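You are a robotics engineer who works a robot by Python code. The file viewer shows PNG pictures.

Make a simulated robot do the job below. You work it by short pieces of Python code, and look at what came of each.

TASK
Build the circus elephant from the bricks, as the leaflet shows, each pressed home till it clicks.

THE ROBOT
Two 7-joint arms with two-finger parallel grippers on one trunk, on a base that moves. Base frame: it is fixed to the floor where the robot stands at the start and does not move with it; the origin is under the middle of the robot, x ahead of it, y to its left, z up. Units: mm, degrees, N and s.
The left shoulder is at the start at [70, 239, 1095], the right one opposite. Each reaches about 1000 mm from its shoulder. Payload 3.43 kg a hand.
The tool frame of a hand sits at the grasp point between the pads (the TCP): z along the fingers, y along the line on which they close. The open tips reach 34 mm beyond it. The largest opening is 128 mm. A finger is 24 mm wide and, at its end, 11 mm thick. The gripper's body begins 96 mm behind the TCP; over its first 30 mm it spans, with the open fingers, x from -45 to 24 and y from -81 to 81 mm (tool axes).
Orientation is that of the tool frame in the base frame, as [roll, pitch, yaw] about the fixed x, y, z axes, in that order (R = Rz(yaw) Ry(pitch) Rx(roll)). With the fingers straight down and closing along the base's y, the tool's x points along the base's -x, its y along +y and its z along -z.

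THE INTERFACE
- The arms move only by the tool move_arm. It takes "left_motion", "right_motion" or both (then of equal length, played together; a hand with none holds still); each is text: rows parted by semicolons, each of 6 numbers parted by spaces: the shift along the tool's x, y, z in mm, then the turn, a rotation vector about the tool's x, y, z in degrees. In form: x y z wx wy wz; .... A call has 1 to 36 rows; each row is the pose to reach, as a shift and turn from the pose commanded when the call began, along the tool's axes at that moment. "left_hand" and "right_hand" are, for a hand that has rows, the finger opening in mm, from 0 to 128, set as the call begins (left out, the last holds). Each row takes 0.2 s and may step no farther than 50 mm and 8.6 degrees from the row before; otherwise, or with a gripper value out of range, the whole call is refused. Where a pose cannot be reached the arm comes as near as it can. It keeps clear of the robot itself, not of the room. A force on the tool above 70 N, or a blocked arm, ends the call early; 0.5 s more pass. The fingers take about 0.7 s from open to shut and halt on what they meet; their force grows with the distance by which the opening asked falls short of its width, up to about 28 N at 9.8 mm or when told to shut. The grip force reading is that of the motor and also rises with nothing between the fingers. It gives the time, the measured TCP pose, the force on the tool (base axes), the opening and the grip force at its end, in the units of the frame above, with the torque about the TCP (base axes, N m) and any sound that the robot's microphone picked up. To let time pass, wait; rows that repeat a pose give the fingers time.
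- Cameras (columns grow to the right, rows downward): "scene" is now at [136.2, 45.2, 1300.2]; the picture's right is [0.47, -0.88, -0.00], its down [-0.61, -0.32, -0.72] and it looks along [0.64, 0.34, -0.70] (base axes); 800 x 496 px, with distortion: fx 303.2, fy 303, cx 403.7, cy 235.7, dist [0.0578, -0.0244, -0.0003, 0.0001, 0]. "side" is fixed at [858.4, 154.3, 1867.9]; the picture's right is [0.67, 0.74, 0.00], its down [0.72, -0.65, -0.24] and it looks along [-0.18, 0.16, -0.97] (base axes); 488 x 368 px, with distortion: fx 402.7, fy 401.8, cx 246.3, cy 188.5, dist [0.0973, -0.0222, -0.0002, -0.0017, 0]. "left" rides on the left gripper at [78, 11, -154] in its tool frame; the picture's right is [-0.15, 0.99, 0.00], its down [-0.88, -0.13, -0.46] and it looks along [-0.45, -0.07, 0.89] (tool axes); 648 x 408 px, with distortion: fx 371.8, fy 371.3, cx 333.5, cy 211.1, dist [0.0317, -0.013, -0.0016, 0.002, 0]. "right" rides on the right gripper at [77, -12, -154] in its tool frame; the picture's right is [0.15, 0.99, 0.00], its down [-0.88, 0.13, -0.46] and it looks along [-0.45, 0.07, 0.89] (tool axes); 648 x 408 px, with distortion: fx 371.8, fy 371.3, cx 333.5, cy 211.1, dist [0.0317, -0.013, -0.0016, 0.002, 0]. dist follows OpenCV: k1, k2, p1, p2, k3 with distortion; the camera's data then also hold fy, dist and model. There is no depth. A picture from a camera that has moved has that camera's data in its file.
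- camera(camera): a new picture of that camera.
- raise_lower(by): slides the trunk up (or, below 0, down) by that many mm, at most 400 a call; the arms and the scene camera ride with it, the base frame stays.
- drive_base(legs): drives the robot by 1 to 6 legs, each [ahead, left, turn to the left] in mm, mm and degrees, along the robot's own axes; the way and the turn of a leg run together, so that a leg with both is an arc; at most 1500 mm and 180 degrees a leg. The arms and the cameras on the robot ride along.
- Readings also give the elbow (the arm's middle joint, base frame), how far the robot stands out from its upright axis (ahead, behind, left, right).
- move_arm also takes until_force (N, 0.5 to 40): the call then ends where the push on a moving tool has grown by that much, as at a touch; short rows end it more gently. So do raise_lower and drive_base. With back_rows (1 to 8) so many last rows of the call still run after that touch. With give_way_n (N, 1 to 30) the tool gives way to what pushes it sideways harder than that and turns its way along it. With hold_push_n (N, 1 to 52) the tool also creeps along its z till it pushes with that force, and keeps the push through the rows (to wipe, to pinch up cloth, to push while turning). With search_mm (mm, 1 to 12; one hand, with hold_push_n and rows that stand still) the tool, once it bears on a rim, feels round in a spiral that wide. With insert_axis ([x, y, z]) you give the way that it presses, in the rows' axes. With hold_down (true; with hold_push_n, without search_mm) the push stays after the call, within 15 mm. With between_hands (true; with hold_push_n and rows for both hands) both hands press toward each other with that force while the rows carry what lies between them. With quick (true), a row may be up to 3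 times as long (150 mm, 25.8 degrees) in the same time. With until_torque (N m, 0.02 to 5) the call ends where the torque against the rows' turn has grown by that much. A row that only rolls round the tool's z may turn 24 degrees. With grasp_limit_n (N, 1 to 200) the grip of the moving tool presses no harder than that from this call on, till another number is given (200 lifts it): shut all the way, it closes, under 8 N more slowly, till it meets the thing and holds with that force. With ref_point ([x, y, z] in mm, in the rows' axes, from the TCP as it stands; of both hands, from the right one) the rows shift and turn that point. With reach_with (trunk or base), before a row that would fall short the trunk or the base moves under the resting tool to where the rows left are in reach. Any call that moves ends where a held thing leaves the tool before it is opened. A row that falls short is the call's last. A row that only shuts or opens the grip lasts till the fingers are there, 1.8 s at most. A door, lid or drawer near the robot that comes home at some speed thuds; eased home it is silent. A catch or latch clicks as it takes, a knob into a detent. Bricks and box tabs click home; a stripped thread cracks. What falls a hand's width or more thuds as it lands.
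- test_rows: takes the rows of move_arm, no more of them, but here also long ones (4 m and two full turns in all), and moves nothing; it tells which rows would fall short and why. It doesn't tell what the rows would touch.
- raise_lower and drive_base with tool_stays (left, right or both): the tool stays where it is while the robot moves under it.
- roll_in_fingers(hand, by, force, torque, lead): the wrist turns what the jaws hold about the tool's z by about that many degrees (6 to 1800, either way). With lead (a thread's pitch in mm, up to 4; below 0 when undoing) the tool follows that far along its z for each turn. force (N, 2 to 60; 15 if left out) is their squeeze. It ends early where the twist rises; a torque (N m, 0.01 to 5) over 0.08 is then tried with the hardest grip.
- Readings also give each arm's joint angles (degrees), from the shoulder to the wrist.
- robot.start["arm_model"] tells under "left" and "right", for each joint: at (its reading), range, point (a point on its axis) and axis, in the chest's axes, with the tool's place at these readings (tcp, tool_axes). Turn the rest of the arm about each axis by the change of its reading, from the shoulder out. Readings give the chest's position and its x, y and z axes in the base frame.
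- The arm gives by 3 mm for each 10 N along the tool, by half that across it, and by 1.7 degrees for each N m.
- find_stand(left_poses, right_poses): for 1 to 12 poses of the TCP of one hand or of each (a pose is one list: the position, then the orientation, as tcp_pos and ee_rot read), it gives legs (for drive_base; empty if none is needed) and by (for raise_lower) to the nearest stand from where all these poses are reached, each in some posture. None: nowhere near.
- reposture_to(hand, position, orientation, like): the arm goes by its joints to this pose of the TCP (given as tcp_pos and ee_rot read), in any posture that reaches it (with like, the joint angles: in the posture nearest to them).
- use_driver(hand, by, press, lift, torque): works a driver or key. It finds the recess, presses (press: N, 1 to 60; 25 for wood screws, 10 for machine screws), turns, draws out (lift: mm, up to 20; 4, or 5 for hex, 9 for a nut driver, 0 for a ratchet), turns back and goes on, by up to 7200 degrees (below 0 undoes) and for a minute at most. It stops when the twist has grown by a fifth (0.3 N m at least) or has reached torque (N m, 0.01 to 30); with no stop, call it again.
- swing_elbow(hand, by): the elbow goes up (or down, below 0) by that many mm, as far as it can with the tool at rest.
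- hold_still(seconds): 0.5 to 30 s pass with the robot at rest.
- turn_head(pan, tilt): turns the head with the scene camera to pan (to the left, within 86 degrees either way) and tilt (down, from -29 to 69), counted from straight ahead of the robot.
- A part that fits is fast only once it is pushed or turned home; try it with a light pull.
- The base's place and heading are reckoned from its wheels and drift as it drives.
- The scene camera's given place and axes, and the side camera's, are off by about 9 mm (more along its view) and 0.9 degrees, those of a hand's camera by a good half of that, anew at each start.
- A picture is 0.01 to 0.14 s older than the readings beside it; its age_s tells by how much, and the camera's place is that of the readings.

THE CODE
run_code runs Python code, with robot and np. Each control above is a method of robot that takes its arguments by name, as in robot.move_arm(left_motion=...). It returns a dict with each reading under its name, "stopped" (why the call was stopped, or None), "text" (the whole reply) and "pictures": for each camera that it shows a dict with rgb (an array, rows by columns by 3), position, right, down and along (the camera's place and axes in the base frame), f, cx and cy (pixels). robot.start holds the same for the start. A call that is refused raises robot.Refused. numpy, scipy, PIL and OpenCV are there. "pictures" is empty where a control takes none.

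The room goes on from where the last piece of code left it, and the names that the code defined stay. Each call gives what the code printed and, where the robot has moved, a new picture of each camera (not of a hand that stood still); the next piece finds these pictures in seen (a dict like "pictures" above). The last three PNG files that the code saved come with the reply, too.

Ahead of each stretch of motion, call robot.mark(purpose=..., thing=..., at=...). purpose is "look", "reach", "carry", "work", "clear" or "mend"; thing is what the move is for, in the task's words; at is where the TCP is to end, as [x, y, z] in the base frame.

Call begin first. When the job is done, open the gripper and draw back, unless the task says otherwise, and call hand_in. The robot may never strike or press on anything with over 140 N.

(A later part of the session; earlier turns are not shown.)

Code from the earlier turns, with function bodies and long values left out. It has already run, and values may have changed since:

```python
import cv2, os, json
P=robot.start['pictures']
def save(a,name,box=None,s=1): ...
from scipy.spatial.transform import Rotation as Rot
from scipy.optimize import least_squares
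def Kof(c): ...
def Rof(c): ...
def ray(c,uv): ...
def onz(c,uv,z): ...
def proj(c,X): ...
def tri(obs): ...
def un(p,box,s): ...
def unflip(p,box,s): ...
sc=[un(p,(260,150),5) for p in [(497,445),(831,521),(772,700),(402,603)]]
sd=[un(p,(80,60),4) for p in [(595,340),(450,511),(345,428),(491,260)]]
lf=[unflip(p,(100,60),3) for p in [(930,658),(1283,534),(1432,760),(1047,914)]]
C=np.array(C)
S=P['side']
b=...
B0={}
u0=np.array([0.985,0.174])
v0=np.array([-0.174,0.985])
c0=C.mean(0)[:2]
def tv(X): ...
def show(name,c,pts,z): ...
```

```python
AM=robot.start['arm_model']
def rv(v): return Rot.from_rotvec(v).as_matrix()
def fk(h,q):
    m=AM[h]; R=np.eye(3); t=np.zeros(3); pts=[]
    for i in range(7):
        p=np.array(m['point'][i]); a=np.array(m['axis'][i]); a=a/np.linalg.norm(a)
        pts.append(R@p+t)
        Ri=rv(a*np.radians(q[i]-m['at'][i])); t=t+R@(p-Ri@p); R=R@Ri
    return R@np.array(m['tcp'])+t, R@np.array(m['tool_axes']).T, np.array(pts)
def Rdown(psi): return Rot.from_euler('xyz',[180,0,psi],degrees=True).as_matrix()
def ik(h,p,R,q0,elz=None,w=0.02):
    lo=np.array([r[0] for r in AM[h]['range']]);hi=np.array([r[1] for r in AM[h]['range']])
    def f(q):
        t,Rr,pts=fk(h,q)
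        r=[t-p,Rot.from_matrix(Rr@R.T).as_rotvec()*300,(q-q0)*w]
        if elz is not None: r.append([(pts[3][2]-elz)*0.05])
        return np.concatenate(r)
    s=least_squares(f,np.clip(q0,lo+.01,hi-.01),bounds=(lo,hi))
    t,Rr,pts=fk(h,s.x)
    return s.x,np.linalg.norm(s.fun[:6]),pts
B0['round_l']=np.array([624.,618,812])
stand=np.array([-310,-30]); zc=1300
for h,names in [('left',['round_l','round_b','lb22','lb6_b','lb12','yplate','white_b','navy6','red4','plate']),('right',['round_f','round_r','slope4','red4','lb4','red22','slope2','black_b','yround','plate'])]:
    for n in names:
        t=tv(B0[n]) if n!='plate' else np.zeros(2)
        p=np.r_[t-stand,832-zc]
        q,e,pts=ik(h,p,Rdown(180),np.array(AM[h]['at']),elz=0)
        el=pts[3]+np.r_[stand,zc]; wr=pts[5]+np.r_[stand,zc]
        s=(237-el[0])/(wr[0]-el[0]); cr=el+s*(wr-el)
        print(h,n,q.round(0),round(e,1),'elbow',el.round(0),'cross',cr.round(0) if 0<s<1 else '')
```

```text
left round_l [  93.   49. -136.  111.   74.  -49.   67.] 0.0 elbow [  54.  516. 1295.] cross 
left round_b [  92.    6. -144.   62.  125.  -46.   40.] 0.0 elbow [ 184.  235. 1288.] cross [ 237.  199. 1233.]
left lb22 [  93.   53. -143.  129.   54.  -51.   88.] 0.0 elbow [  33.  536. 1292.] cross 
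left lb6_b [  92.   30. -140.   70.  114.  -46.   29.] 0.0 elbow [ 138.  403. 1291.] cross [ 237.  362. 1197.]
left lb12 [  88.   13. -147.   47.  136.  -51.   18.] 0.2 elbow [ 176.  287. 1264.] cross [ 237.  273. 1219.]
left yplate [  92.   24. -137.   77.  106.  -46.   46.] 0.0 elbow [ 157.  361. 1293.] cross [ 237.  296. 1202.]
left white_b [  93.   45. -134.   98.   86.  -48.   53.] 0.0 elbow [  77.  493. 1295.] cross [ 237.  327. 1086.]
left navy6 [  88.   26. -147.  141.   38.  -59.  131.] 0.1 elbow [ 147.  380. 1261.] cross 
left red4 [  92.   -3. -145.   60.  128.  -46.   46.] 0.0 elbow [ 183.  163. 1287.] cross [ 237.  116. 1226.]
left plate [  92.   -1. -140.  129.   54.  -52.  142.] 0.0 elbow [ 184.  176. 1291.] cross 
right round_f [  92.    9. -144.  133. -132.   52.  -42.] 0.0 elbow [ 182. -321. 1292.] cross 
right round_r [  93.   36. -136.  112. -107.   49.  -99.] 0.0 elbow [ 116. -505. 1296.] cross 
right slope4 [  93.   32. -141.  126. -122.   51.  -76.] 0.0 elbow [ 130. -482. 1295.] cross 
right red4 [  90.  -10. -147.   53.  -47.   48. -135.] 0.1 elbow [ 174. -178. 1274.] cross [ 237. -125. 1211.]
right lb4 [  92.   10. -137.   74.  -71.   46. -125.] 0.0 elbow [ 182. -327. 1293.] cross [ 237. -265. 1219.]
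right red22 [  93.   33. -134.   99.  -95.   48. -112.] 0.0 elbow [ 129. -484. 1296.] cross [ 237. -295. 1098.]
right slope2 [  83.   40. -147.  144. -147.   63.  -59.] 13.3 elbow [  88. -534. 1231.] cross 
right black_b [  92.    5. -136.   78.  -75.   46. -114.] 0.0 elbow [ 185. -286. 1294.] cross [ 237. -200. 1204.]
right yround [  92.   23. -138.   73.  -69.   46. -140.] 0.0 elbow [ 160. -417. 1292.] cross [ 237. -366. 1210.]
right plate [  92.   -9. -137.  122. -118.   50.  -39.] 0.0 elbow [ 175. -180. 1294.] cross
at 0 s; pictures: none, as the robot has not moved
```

```python
def brief(r):
    print({k:v for k,v in r.items() if k not in('text','pictures','arm_model','chest axes') })
robot.mark(purpose='reach',thing='the bricks and the plate',at=[855,315,1265])
r=robot.raise_lower(by=225); print(r['text'])
if r['stopped'] is None:
    r=robot.drive_base(legs=[[206,188,10]]); print(r['text'])
```

```text
time_s: 3.3
left_tcp_pos: [506.5, 498.3, 1306.9]
left_ee_rot: [-180.0, -0.1, 179.9]
left_wrist_force: [-0.3, -0.2, 0.3]
left_wrist_torque: [-0.03, 0.0, 0.0]
left_opening: 127.9
left_grip_force: 0.2
left_joint angles: [114.4, 70.3, -85.7, 99.3, 103.5, -115.2, 32.4]
left_elbow: [229.4, 630.8, 1396.8]
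right_tcp_pos: [677.1, -8.9, 1264.5]
right_ee_rot: [-179.9, -0.1, 179.9]
right_wrist_force: [-0.4, 0.7, -0.7]
right_wrist_torque: [-0.01, 0.0, 0.0]
right_opening: 127.8
right_grip_force: 0.0
right_joint angles: [100.4, 9.3, -77.7, 69.0, -85.2, 106.6, -118.5]
right_elbow: [490.2, -276.7, 1406.0]
trunk travel left (down, up): [-800.0, 140.0]
robot x, y, heading: [-1.4, 0.5, 0.1]
stands out: [731.0, 299.0, 707.0, 355.0]
chest position: [5.7, 2.5, 1320.5]
chest axes: [[1.0, 0.0, -0.0043], [0.0, 1.0, -0.0019], [0.0043, 0.0019, 1.0]]
head pan, tilt: [27.9, 43.8]
time_s: 6.1
left_tcp_pos: [597.1, 788.5, 1308.4]
left_ee_rot: [-179.9, -0.2, -169.6]
left_wrist_force: [0.3, -0.6, -0.4]
left_wrist_torque: [-0.02, -0.04, -0.02]
left_opening: 127.9
left_grip_force: 0.0
left_joint angles: [114.5, 70.3, -85.6, 99.4, 103.6, -115.3, 32.5]
left_elbow: [302.9, 870.5, 1395.0]
right_tcp_pos: [857.7, 320.2, 1265.6]
right_ee_rot: [-180.0, -0.1, -169.7]
right_wrist_force: [0.4, -1.0, 0.1]
right_wrist_torque: [-0.01, 0.03, -0.03]
right_opening: 127.8
right_grip_force: 0.0
right_joint angles: [100.5, 9.4, -77.7, 69.2, -85.2, 106.6, -118.3]
right_elbow: [721.2, 20.6, 1403.7]
trunk travel left (down, up): [-801.0, 139.0]
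robot x, y, heading: [187.9, 208.5, 10.1]
stands out: [729.0, 299.0, 706.0, 356.0]
chest position: [195.3, 210.4, 1320.6]
chest axes: [[0.9838, 0.1792, -0.0036], [-0.1792, 0.9838, -0.0013], [0.0034, 0.0019, 1.0]]
head pan, tilt: [27.9, 43.8]
at 6 s; pictures: scene, right, left, side
```

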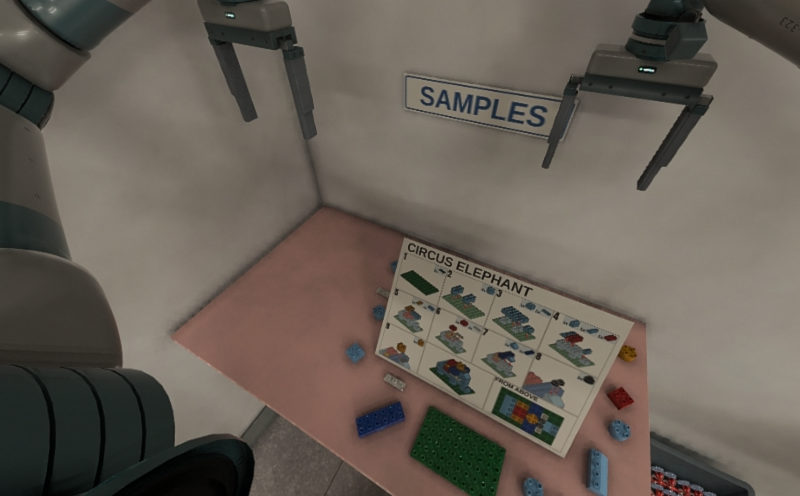

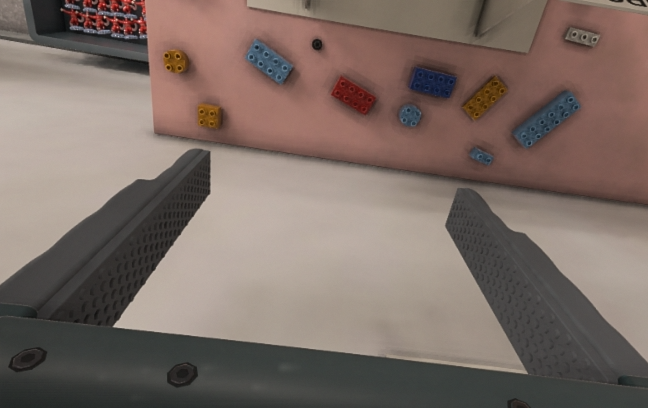

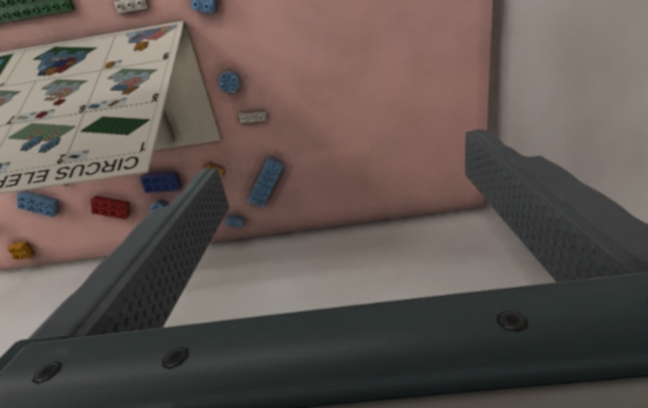

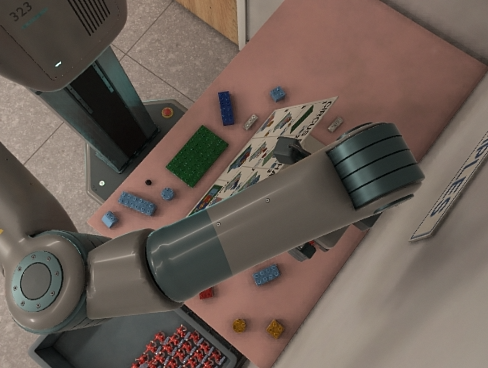

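```python
PIC0=dict(P); PIC1=dict(seen)
ST={}; LOG=[]
def upd(r):
    for k,v in r.items():
        if k not in('pictures',): ST[k]=v
    return r
upd(r)
def pose(h): return np.array(ST[h+'_tcp_pos'],float), Rot.from_euler('xyz',ST[h+'_ee_rot'],degrees=True).as_matrix()
def T2B(u,v,z): return np.r_[c0+u*u0+v*v0,z]
TH=np.degrees(np.arctan2(u0[1],u0[0]))
def mkrows(p0,R0,wps,step=44,ang=7.8,blend=60,ease=True):
    # wps: list of (pos,R); rounded corners, even pace
    ps=[p0]+[np.array(w[0],float) for w in wps]; Rs=[R0]+[w[1] for w in wps]
    D=[];Q=[]
    n=len(ps)-1
    def at(i,t): return ps[i]+(ps[i+1]-ps[i])*t, Rs[i]@rv(Rot.from_matrix(Rs[i].T@Rs[i+1]).as_rotvec()*t)
    L=[max(np.linalg.norm(ps[i+1]-ps[i]),1e-6) for i in range(n)]
    bl=[0]+[min(blend if len(wps[i])<3 else wps[i][2],L[i]*.45,L[i+1]*.45) for i in range(n-1)]+[0]
    for i in range(n):
        a=bl[i]/L[i]; b=1-bl[i+1]/L[i]
        for t in np.linspace(a,b,60): p,R=at(i,t); D.append(p);Q.append(R)
        if i<n-1 and bl[i+1]>0:
            a2=bl[i+1]/L[i+1]
            for t in np.linspace(0,1,40)[1:-1]:
                pa,Ra=at(i,b+(1-b)*t); pb,Rb=at(i+1,a2*t)
                D.append(pa+(pb-pa)*t); Q.append(Ra@rv(Rot.from_matrix(Ra.T@Rb).as_rotvec()*t))
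    D=np.array(D); Qr=Rot.from_matrix(np.array(Q))
    dd=np.linalg.norm(np.diff(D,axis=0),axis=1); da=np.degrees((Qr[:-1].inv()*Qr[1:]).magnitude())
    s=np.r_[0,np.cumsum(np.maximum(dd/step,da/ang)+1e-9)]
    tot=s[-1]
    if ease and tot>1.2:
        N=int(np.ceil(tot+1.0)); w=np.ones(N); w[0]=.6; w[-1]=.4
        ss=np.cumsum(w)/w.sum()*tot
    else:
        N=max(1,int(np.ceil(tot))); ss=np.arange(1,N+1)/N*tot
    rows=[];poses=[]
    for x in ss:
        j=min(max(np.searchsorted(s,x)-1,0),len(s)-2); t=np.clip((x-s[j])/(s[j+1]-s[j]),0,1)
        p=D[j]+(D[j+1]-D[j])*t; R=Q[j]@rv(Rot.from_matrix(Q[j].T@Q[j+1]).as_rotvec()*t)
        rows.append(np.r_[R0.T@(p-p0),np.degrees(Rot.from_matrix(R0.T@R).as_rotvec())]); poses.append((p,R))
    return np.array(rows),poses
def txt(rows): return '; '.join(' '.join('%.2f'%x for x in r) for r in rows)
def rep(r,h):
    print('t',r['time_s'],'stop',r['stopped'],'|',h,r[h+'_tcp_pos'],r[h+'_ee_rot'],'F',r[h+'_wrist_force'],'T',r[h+'_wrist_torque'],'open',r[h+'_opening'],'grip',r[h+'_grip_force'],'q',np.round(r[h+'_joint angles']),'elb',np.r_[tv(np.array(r[h+'_elbow'])),r[h+'_elbow'][2]].round(0),'chest z',r['chest position'][2])
    std=('time_s','left_','right_','trunk','robot x','stands','chest','head')
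    for l in r['text'].split('\n'):
        if not l.startswith(std): print('   >>',l)
def go(h,wps,opening=None,test=False,mk={},**kw):
    p0,R0=pose(h); rows,poses=mkrows(p0,R0,wps,**mk)
    t=robot.test_rows(**{h+'_motion':txt(rows)})
    if test or 'every row is in reach' not in t['text']:
        print(len(rows),'rows;',t['text']); return None
    a={h+'_motion':txt(rows)}
    if opening is not None: a[h+'_hand']=opening
    r=upd(robot.move_arm(**a,**kw)); rep(r,h); LOG.append(r); return r
CAM0={'right':(np.array([77,-12,-154.]),Rof({'right':[.15,.99,0],'down':[-.88,.13,-.46],'along':[-.45,.07,.89]})),
      'left':(np.array([78,11,-154.]),Rof({'right':[-.15,.99,0],'down':[-.88,-.13,-.46],'along':[-.45,-.07,.89]}))}
def leafpose(s0,v,D=250):
    U=np.r_[u0,0];V=np.r_[v0,0];Z=np.array([0,0,1.])
    up=0.48*U+0.877*Z; n=-0.877*U+0.48*Z
    cam=T2B(89,v,803)+up*s0+n*D
    Rc=np.array([V,up,-n]).T
    u_,s_,vt=np.linalg.svd(Rc);Rc=u_@vt
    R=Rc@CAM0['right'][1].T
    return cam-R@CAM0['right'][0],R
p1,R1=leafpose(305,5); print(p1,tv(p1),Rot.from_matrix(R1).as_euler('xyz',degrees=True),np.linalg.det(R1))
p0,R0=pose('right')
via=T2B(215,-5,1200); Rv=R0@rv(Rot.from_matrix(R0.T@R1).as_rotvec()*.6)
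robot.mark(purpose='look',thing='the leaflet',at=list(p1))
r=go('right',[(via,Rv),(p1,R1)])
if r: 
    LA=robot.camera(camera='right')['pictures']['right']
    save(LA['rgb'][::-1,::-1].copy(),'a.png',(0,150,648,408),3)
```

```text
[ 661.16  325.19 1106.62] [167.04   5.18] [174.34  33.67 179.72] 1.0000000000000009
t 8.6 stop None | right [660.2, 326.3, 1106.7] [174.5, 33.7, -180.0] F [0.2, 0.3, 0.1] T [-0.01, 0.0, 0.01] open 127.8 grip 0.0 q [  96.    8.  -98.  131. -119.   99.  -49.] elb [ 181. -295. 1359.] chest z 1319.2
   >> right joints allow a turn about the tool's z of: [230.0, -150.0]
at 9 s; pictures: scene, right, side, a.png
```

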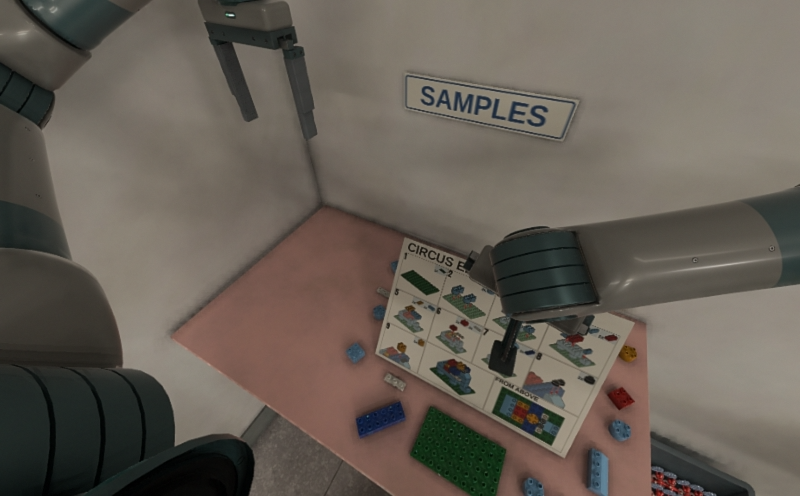

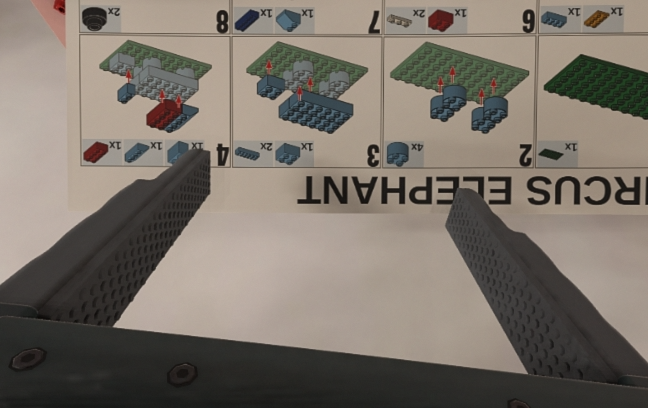

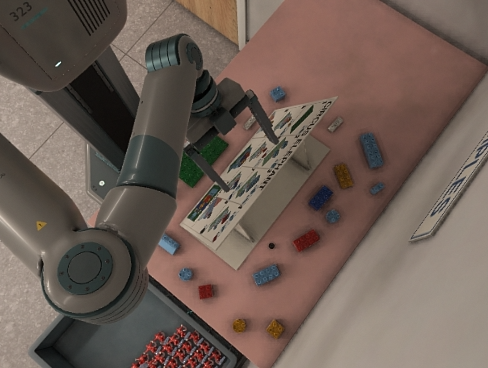

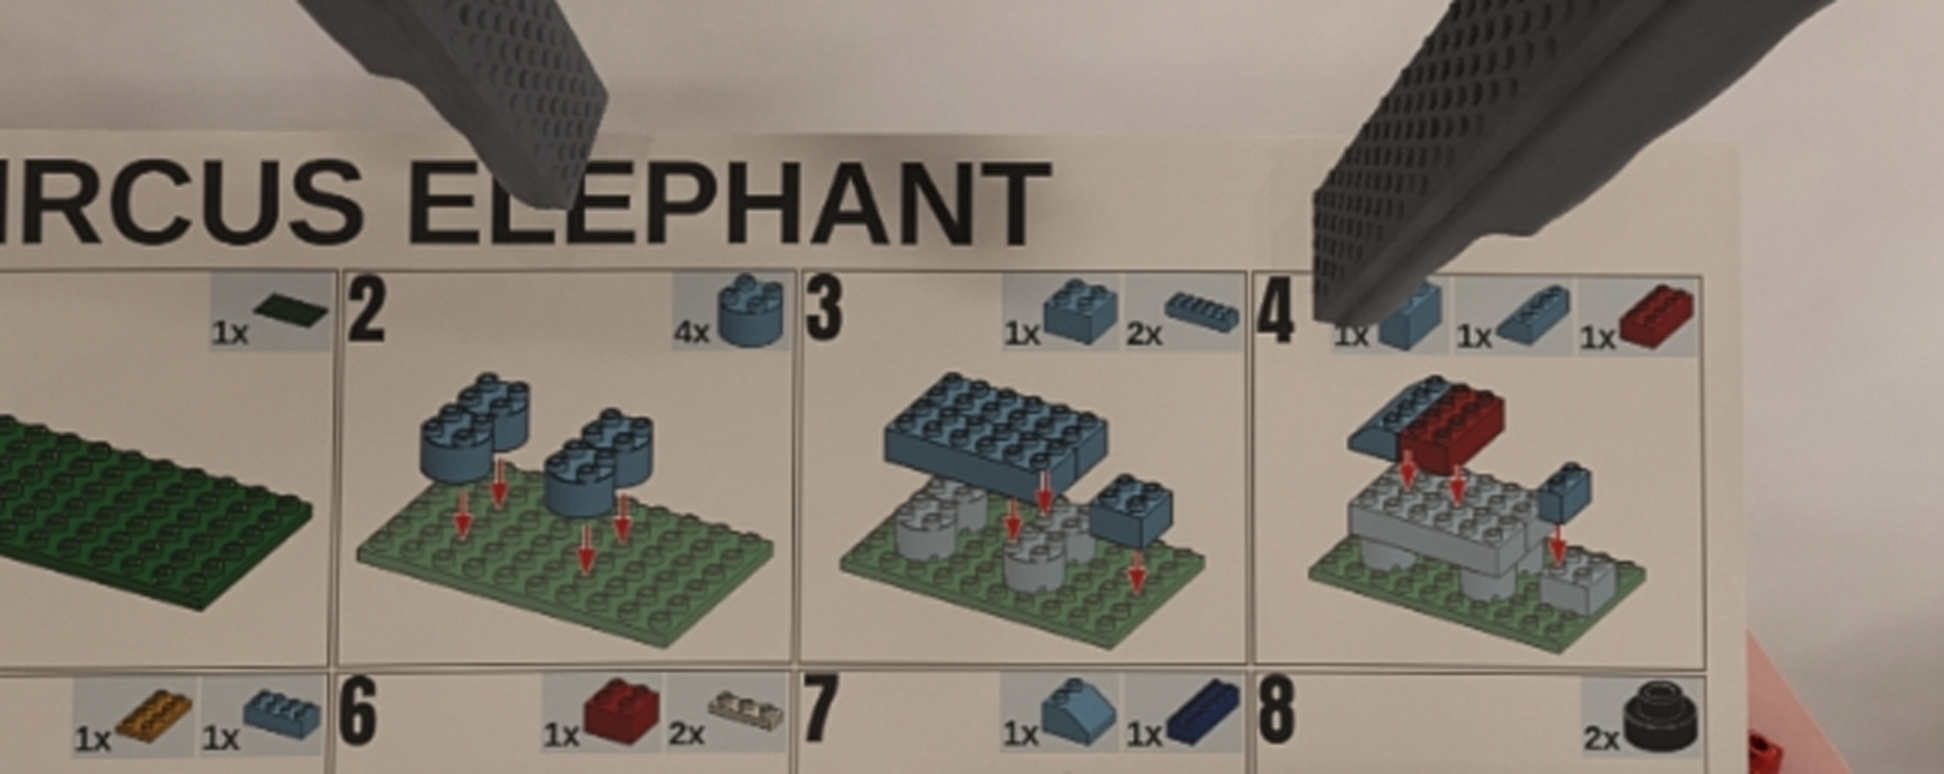

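```python
def snap(h,n=4):
    cs=[robot.camera(camera=h)['pictures'][h] for i in range(n)]
    c=dict(cs[-1]); c['rgb']=np.clip(np.mean([x['rgb'].astype(float) for x in cs],0)+.5,0,255).astype(np.uint8)
    if h in('left','right'): c['tcp'],c['R']=pose(h); c['hand']=h; c['opening']=ST[h+'_opening']
    return c
LA=snap('right')
p2,R2=leafpose(152,45,248)
robot.mark(purpose='look',thing='the leaflet',at=list(p2))
r=go('right',[(p2,R2)])
if r: 
    LB=snap('right')
    save(LB['rgb'][::-1,::-1].copy(),'a.png',(0,130,648,408),3)
    save(LA['rgb'][::-1,::-1].copy(),'b.png',(110,235,570,375),4)
```

```text
t 10.2 stop None | right [584.2, 351.0, 971.2] [174.5, 33.7, -180.0] F [-0.2, 0.2, 0.1] T [0.0, 0.01, 0.01] open 127.8 grip 0.0 q [  85.   -5. -115.  128. -132.  100.  -33.] elb [ 175. -199. 1266.] chest z 1320.7
   >> right joints allow a turn about the tool's z of: [220.0, -160.0]
at 10 s; pictures: scene, right, side, a.png, b.png
```

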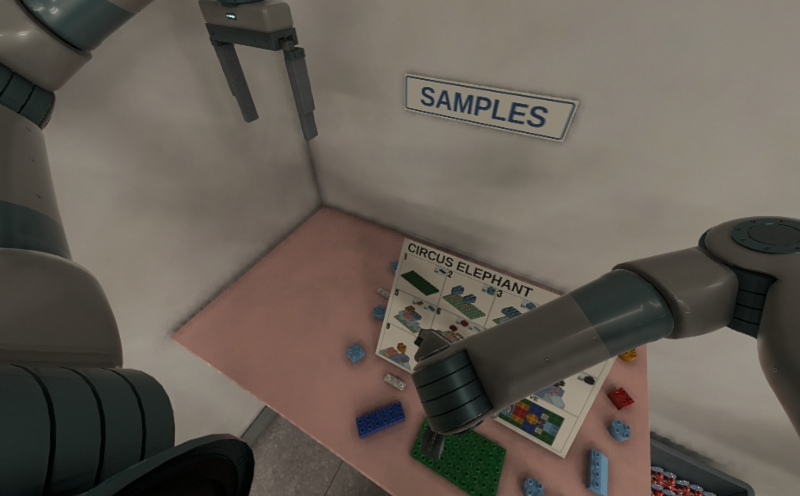

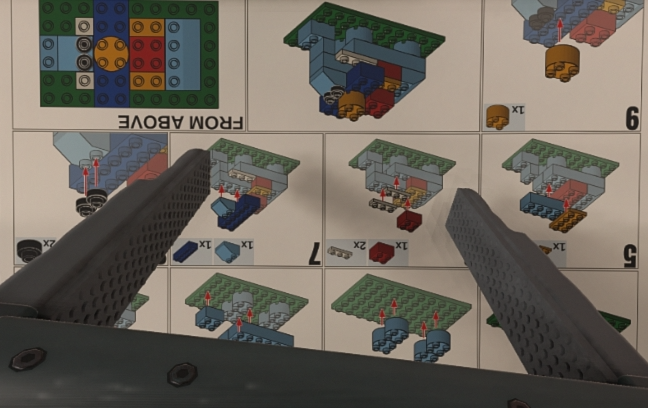

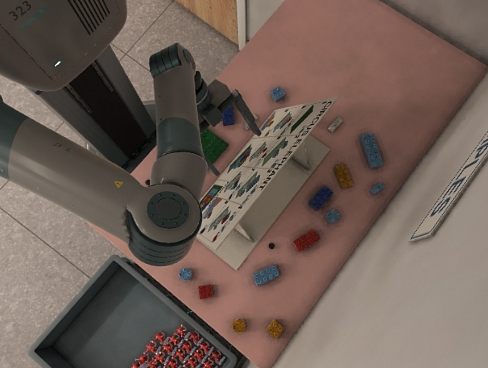

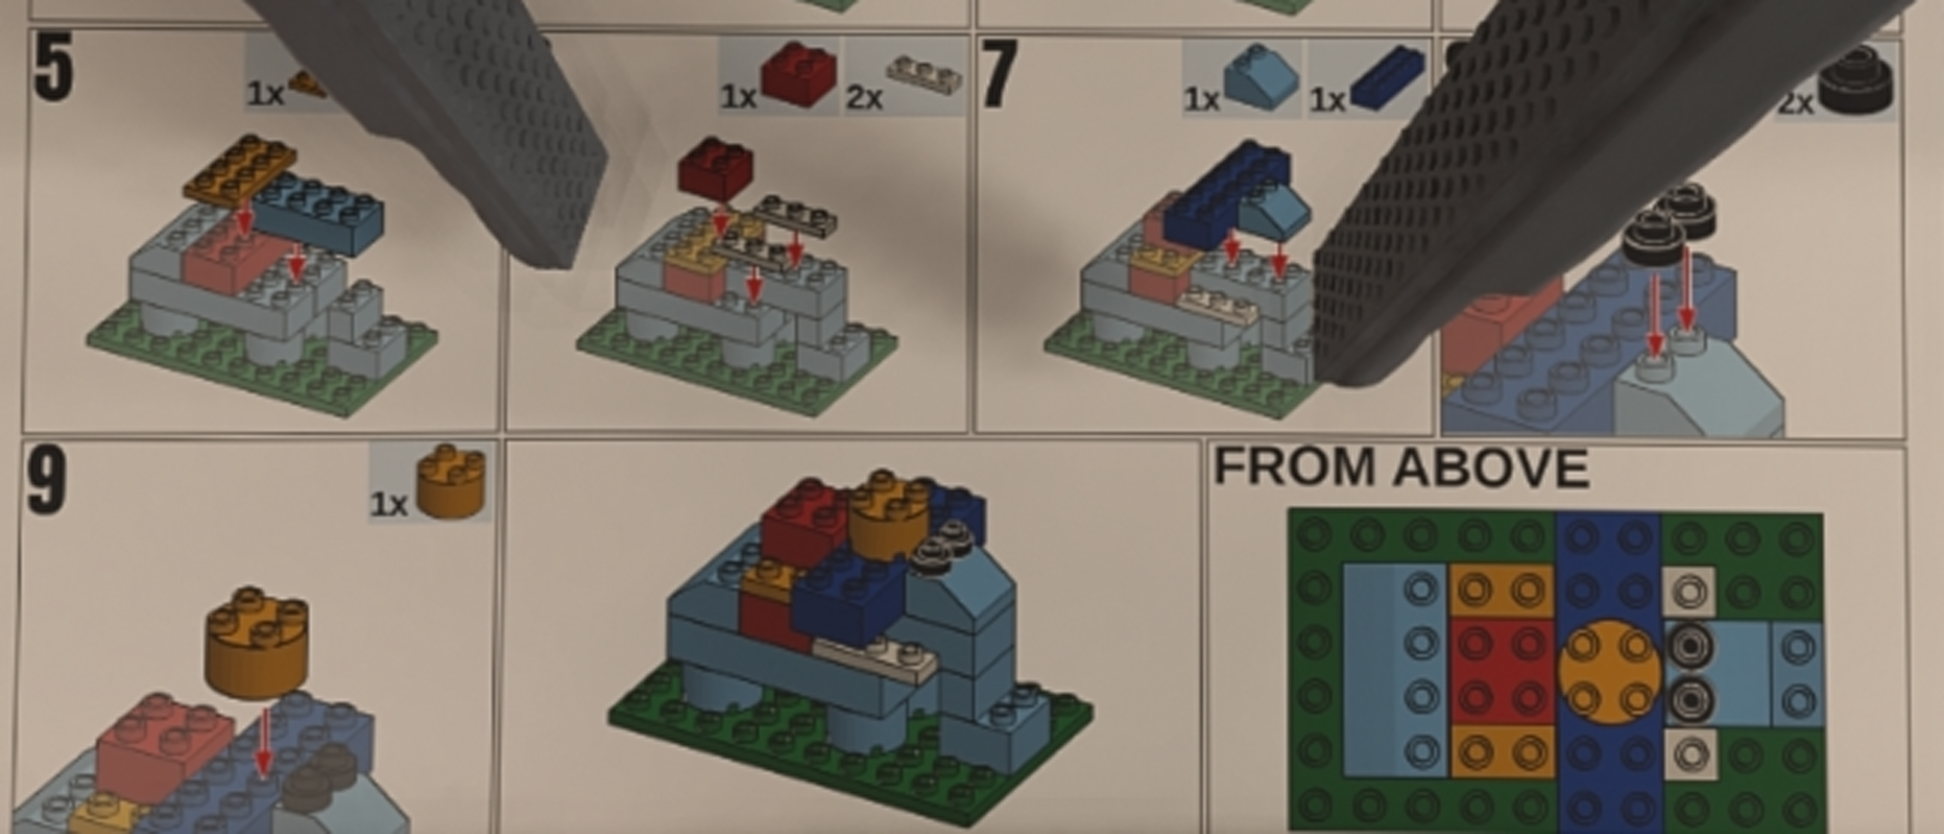

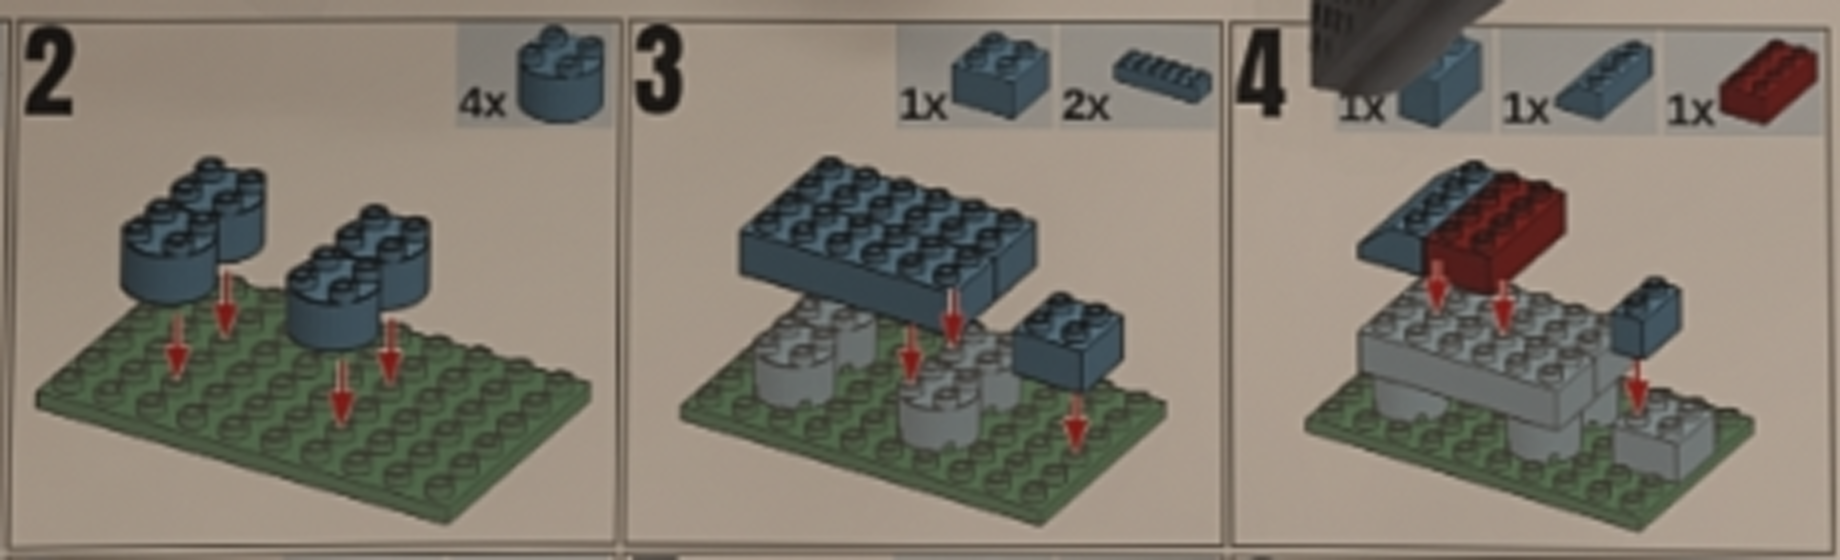

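```python
st=onz(PIC0['scene'],[un(p,(260,150),5) for p in [(928,577),(965,578),(962,604),(920,603)]],820)
print(st, [np.degrees(np.arctan2(*(st[(i+1)%4]-st[i])[1::-1]))%90 for i in range(4)])
st=onz(PIC0['left'],[unflip(p,(100,60),3) for p in [(1455,550),(1487,534),(1519,571),(1487,587)]],815)
a=[np.degrees(np.arctan2(*(st[(i+1)%4]-st[i])[1::-1]))%90 for i in range(4)];print(st,a)
psi=180+np.mean(a)
if psi>235: psi-=90
print(psi)
ph=np.r_[B0['round_f'][:2],880]
robot.mark(purpose='reach',thing='first round light-blue leg brick',at=list(ph))
r=go('right',[(ph,Rdown(psi))],opening=56)
if r:
    c=snap('right'); H1=c; save(c['rgb'],'a.png',None,3)
```

```text
[[538.18 160.73 820.  ]
 [544.83 147.05 820.  ]
 [531.29 143.1  820.  ]
 [523.78 158.36 820.  ]] [np.float64(25.927540071376114), np.float64(16.268039599210454), np.float64(26.216396339862257), np.float64(9.382318540688743)]
[[532.56 170.62 815.  ]
 [537.1  154.98 815.  ]
 [520.94 150.23 815.  ]
 [516.58 165.66 815.  ]] [np.float64(16.18782286159285), np.float64(16.369274198829288), np.float64(15.78110091967713), np.float64(17.23712210695727)]
196.39383002176413
t 12.0 stop None | right [529.8, 163.0, 880.4] [180.0, 0.0, -164.1] F [-0.1, -1.0, 0.6] T [0.02, 0.0, 0.01] open 55.7 grip 0.1 q [  82.   23. -126.  137. -126.   70.  -63.] elb [ 154. -406. 1249.] chest z 1321.9
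   >> right joints allow a turn about the tool's z of: [270.0, -120.0]
at 12 s; pictures: scene, right, side, a.png
```

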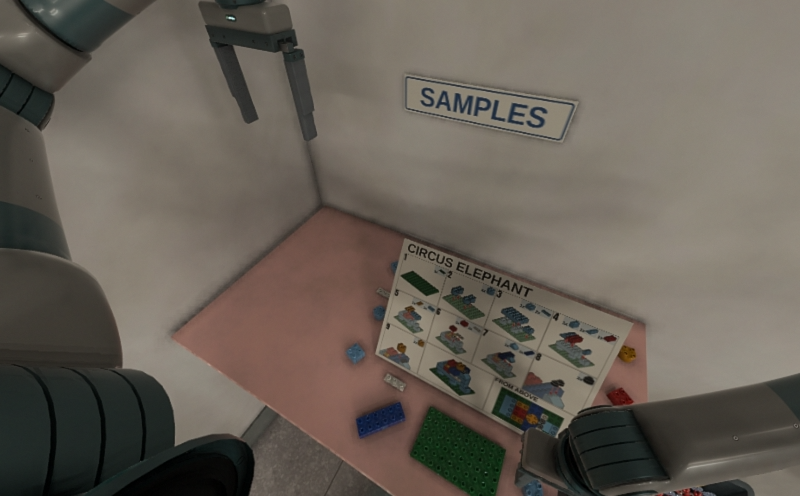

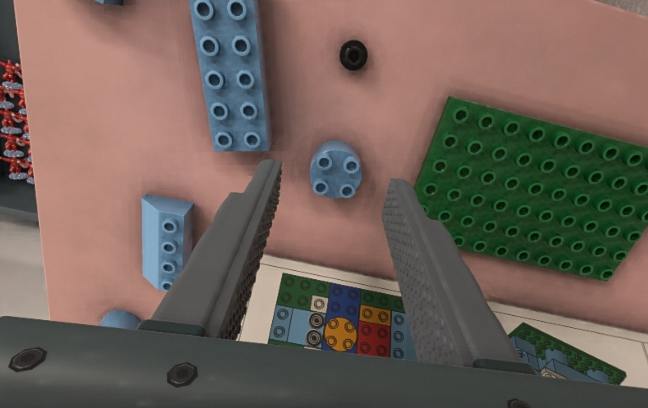

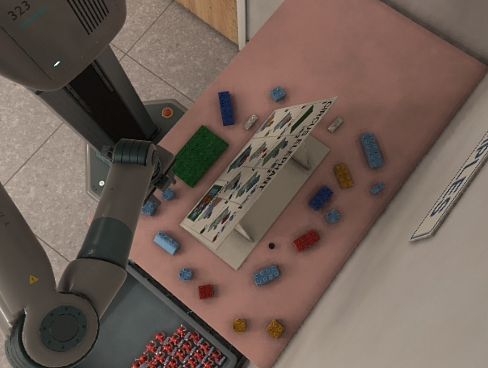

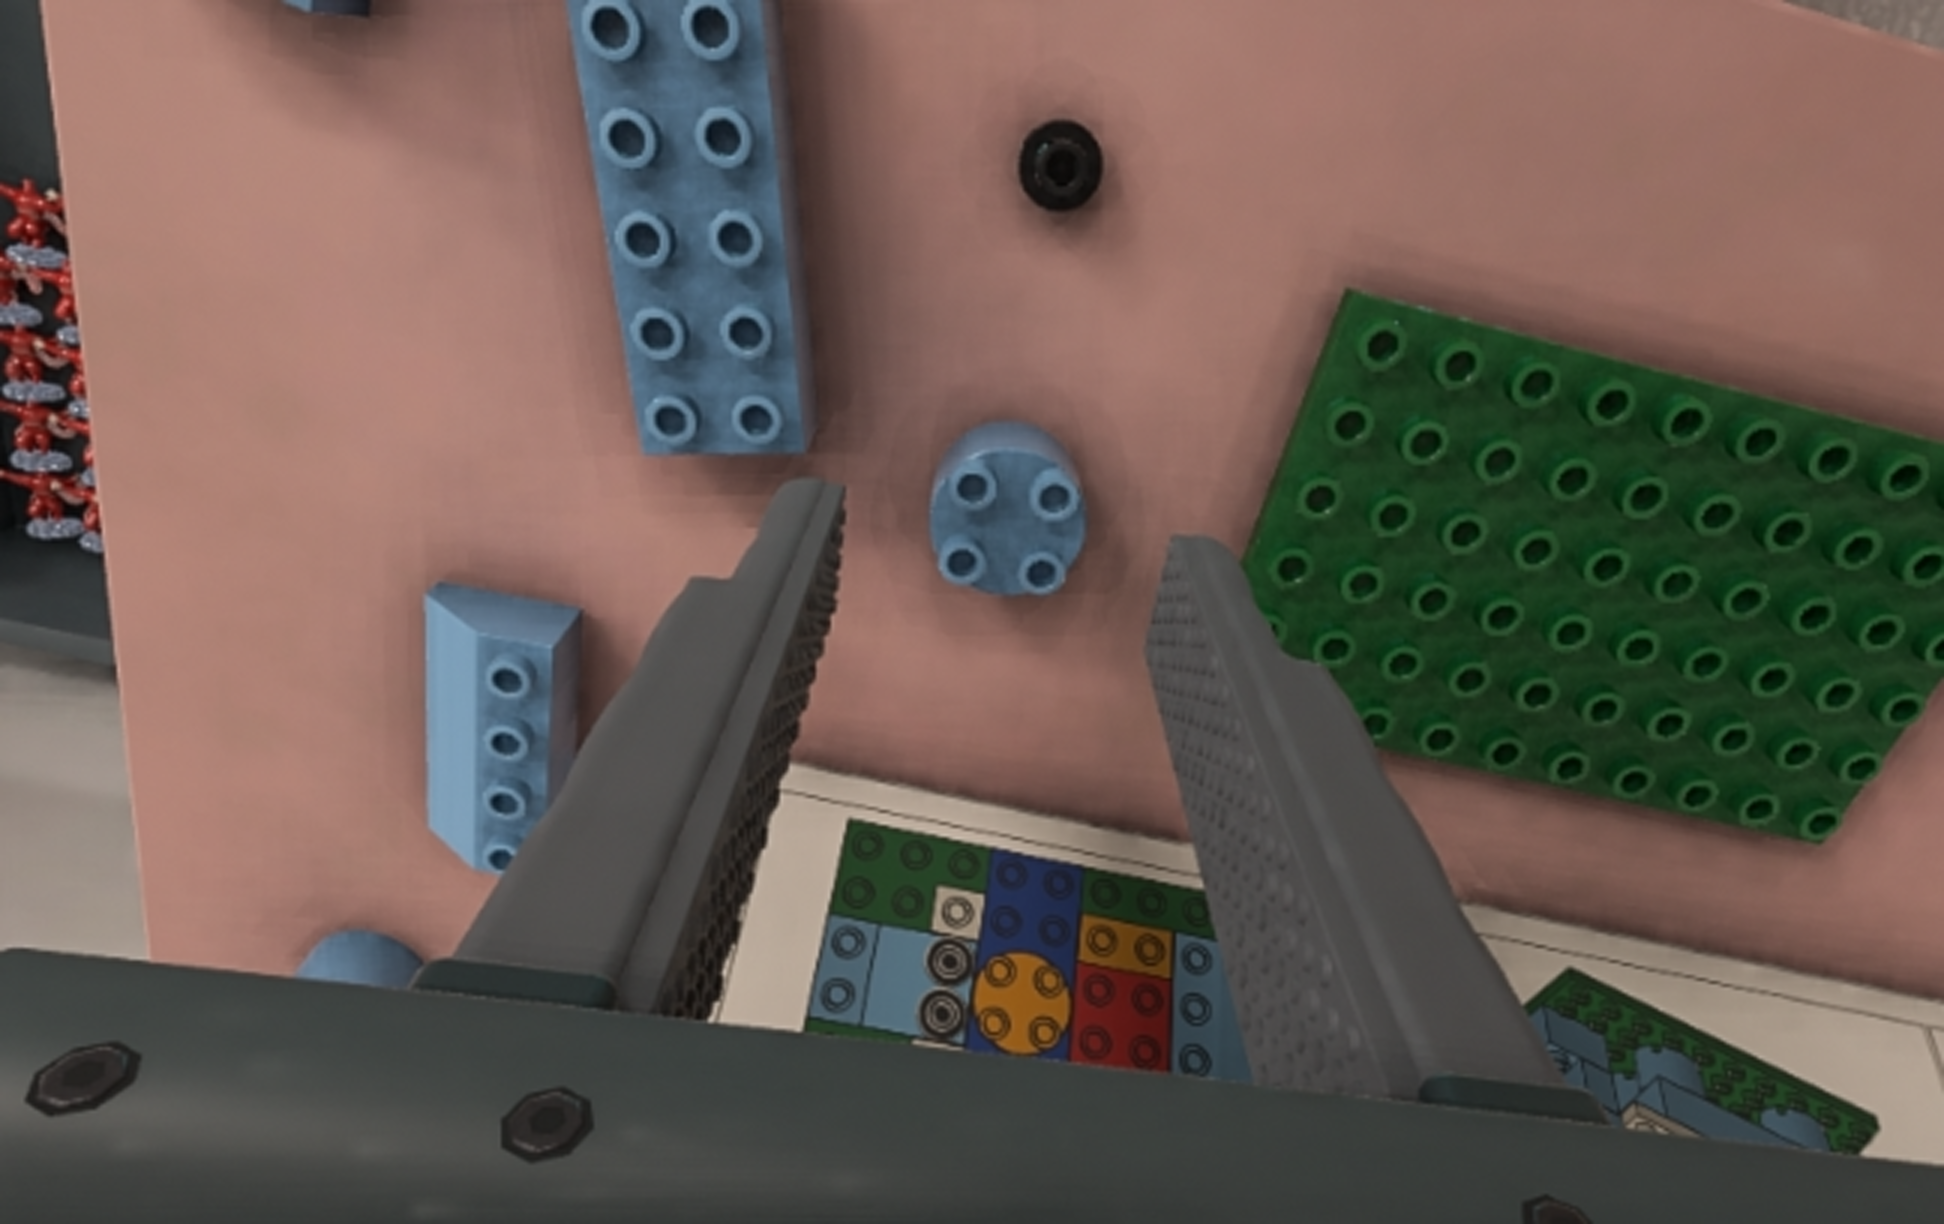

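```python
from scipy.ndimage import map_coordinates, gaussian_filter
def gray(c):
    if 'g' not in c: c['g']=np.log(c['rgb'].astype(float).max(2)+12)
    return c['g']
def patch(c,X0,ex,ey,half,res=0.2,img=None):
    a=np.arange(-half,half+res/2,res); gx,gy=np.meshgrid(a,a)
    Xs=X0+gx.reshape(-1,1)*ex+gy.reshape(-1,1)*ey
    uv=proj(c,Xs); im=gray(c) if img is None else img
    if im.ndim==3: return np.stack([map_coordinates(im[...,k].astype(float),[uv[:,1],uv[:,0]],order=1,mode='nearest').reshape(gx.shape) for k in range(3)],-1)
    return map_coordinates(im,[uv[:,1],uv[:,0]],order=3,mode='nearest',prefilter=True).reshape(gx.shape)
def pnp(c,X,uv):
    ok,rvec,tvec=cv2.solvePnP(np.array(X,float),np.array(uv,float),Kof(c),np.array(c['dist']),flags=cv2.SOLVEPNP_IPPE if np.ptp(np.array(X)[:,2])<1e-6 else cv2.SOLVEPNP_SQPNP)
    rvec,tvec=cv2.solvePnPRefineLM(np.array(X,float),np.array(uv,float),Kof(c),np.array(c['dist']),rvec,tvec)
    R=cv2.Rodrigues(rvec)[0]; return R.T,(-R.T@tvec).ravel()
def withpose(c,R,p):
    d=dict(c); d['position']=np.array(p); d['right'],d['down'],d['along']=R[:,0],R[:,1],R[:,2]; return d
# plate frame: a along u (rows), b along v (columns); origin plate centre at stud tops
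def studab(i,j): return np.array([(j-2.5)*16,(4.5-i)*16,0.])
pts={(9,0):(1382,343),(2,0):(1906,476),(9,3):(1292,567),(0,5):(1821,821),(6,5):(1438,738),(5,2):(1607,566)}
pts[(5,3)]=pts.pop((5,2))
for k,p in pts.items():
    X=onz(H1,un(p,(0,0),3),803); print(k,X,tv(X))
```

```text
(9, 0) [474.19 223.11 803.  ] [-34.88 -62.85]
(2, 0) [453.15 340.45 803.  ] [-35.19  56.4 ]
(9, 3) [524.78 232.56 803.  ] [ 16.59 -62.34]
(0, 5) [531.   389.18 803.  ] [49.97 90.85]
(6, 5) [549.57 288.53 803.  ] [ 50.75 -11.52]
(5, 3) [495.86 296.43 803.  ] [-0.78  5.6 ]
at 12 s; pictures: none, as the robot has not moved
```

```python
U3=np.r_[u0,0];V3=np.r_[v0,0];Z3=np.array([0,0,1.])
upL=0.48*U3+0.877*Z3; upL/=np.linalg.norm(upL)
def rectL(c,O,res=0.5,W=460,H=330):
    gx,gy=np.meshgrid(np.arange(0,W,res),np.arange(0,H,res))
    X=O-gx.reshape(-1,1)*V3-gy.reshape(-1,1)*upL
    uv=proj(c,X).reshape(gx.shape+(2,)).astype(np.float32)
    return cv2.remap(c['rgb'],uv[...,0],uv[...,1],cv2.INTER_CUBIC),uv
O=T2B(89,260,803)+upL*320
RA,uA=rectL(LA,O);RB,uB=rectL(LB,O);RH,uH=rectL(H1,O)
save(np.hstack([np.vstack([RA,RB]),np.vstack([RH,RB//2+RH//2])]),'a.png')
# mount as given
for c in (LA,LB,H1):
    print(c['R'].T@(c['position']-c['tcp']), Rot.from_matrix(CAM0['right'][1].T@c['R'].T@Rof(c)).as_rotvec(degrees=True), c['age_s'])
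```

```text
[  74.58  -11.04 -154.52] [ 0.26 -0.24  0.05] 0.026
[  74.5   -11.45 -153.42] [ 0.24 -0.2   0.06] 0.035
[  77.08  -11.42 -154.7 ] [ 0.06 -0.18  0.06] 0.026
at 12 s; pictures: a.png
```

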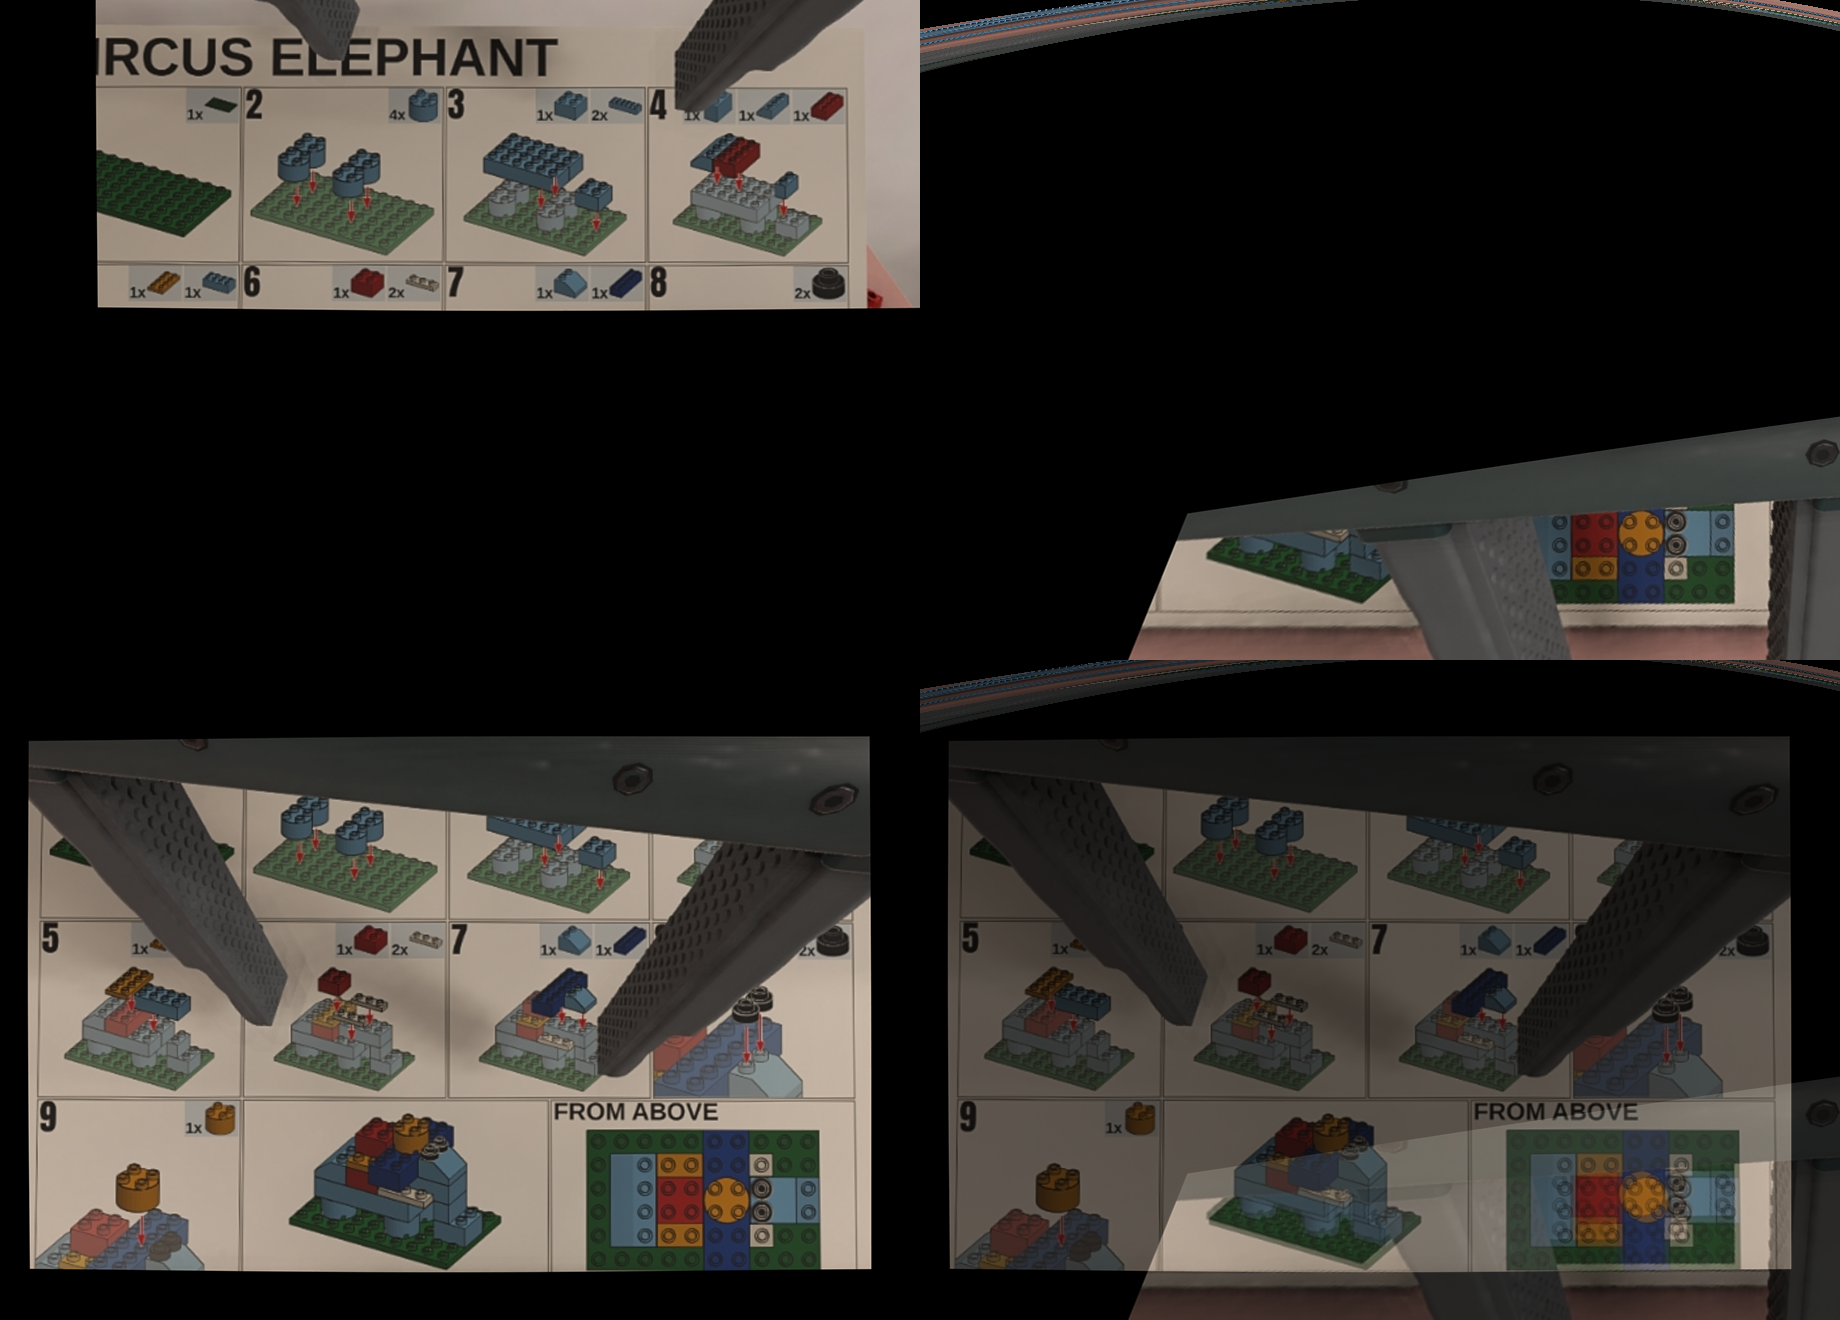

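```python
x=robot.camera(camera='right'); print(x['text']); print(x['pictures']['right']['position'],H1['position'],LOG[-1]['pictures'].keys())
for r_ in LOG:
    if 'right' in r_['pictures']: print(r_['pictures']['right']['position'], r_['right_tcp_pos'])
print(LA['position'],LB['position'])
def mount(c,r_,h):
    R=Rot.from_euler('xyz',r_[h+'_ee_rot'],degrees=True).as_matrix()
    return R.T@(c['position']-r_[h+'_tcp_pos']), Rot.from_matrix(CAM0[h][1].T@R.T@Rof(c)).as_rotvec(degrees=True)
print(mount(PIC0['right'],robot.start,'right'),mount(PIC0['left'],robot.start,'left'))
print(open('now.json').read()[:1500])
```

```text
taken
[ 458.8  130.9 1035.1] [ 458.8  130.9 1035.1] dict_keys([])
[ 513.4  300.5 1192.4] [ 438.1  324.9 1056. ]
(array([  76.88,  -11.81, -155.58]), array([ 0.2 , -0.05,  0.13])) (array([  76.32,   12.67, -153.3 ]), array([ 0.17,  0.16, -0.21]))
{"scene": "pics/028_scene", "right": "pics/028_right", "left": "pics/028_left", "side": "pics/028_side"}
at 12 s; pictures: none, as the robot has not moved
```

```python
def zoom(c,box,s,marks=None,gain=1.0):
    a=np.clip(c['rgb'][box[1]:box[3],box[0]:box[2]]*gain,0,255).astype(np.uint8)
    a=cv2.resize(a,None,fx=s,fy=s,interpolation=cv2.INTER_CUBIC)
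    if marks is not None:
        for m in marks:
            q=((np.array(m)-box[:2]+.5)*s-.5)
            cv2.circle(a,(int(round(q[0]*16)),int(round(q[1]*16))),24,(255,255,0),-1,cv2.LINE_AA,4)
    return a
pr=PIC1['right']
save(np.vstack([np.hstack([zoom(pr,(160,135,240,215),10,gain=1.4),zoom(pr,(425,170,505,250),10,gain=1.4)]),np.hstack([zoom(H1,(230,145,310,225),10,gain=1.4),zoom(H1,(360,160,440,240),10,gain=1.4)])]),'a.png')
```

```text
at 12 s; pictures: a.png
```

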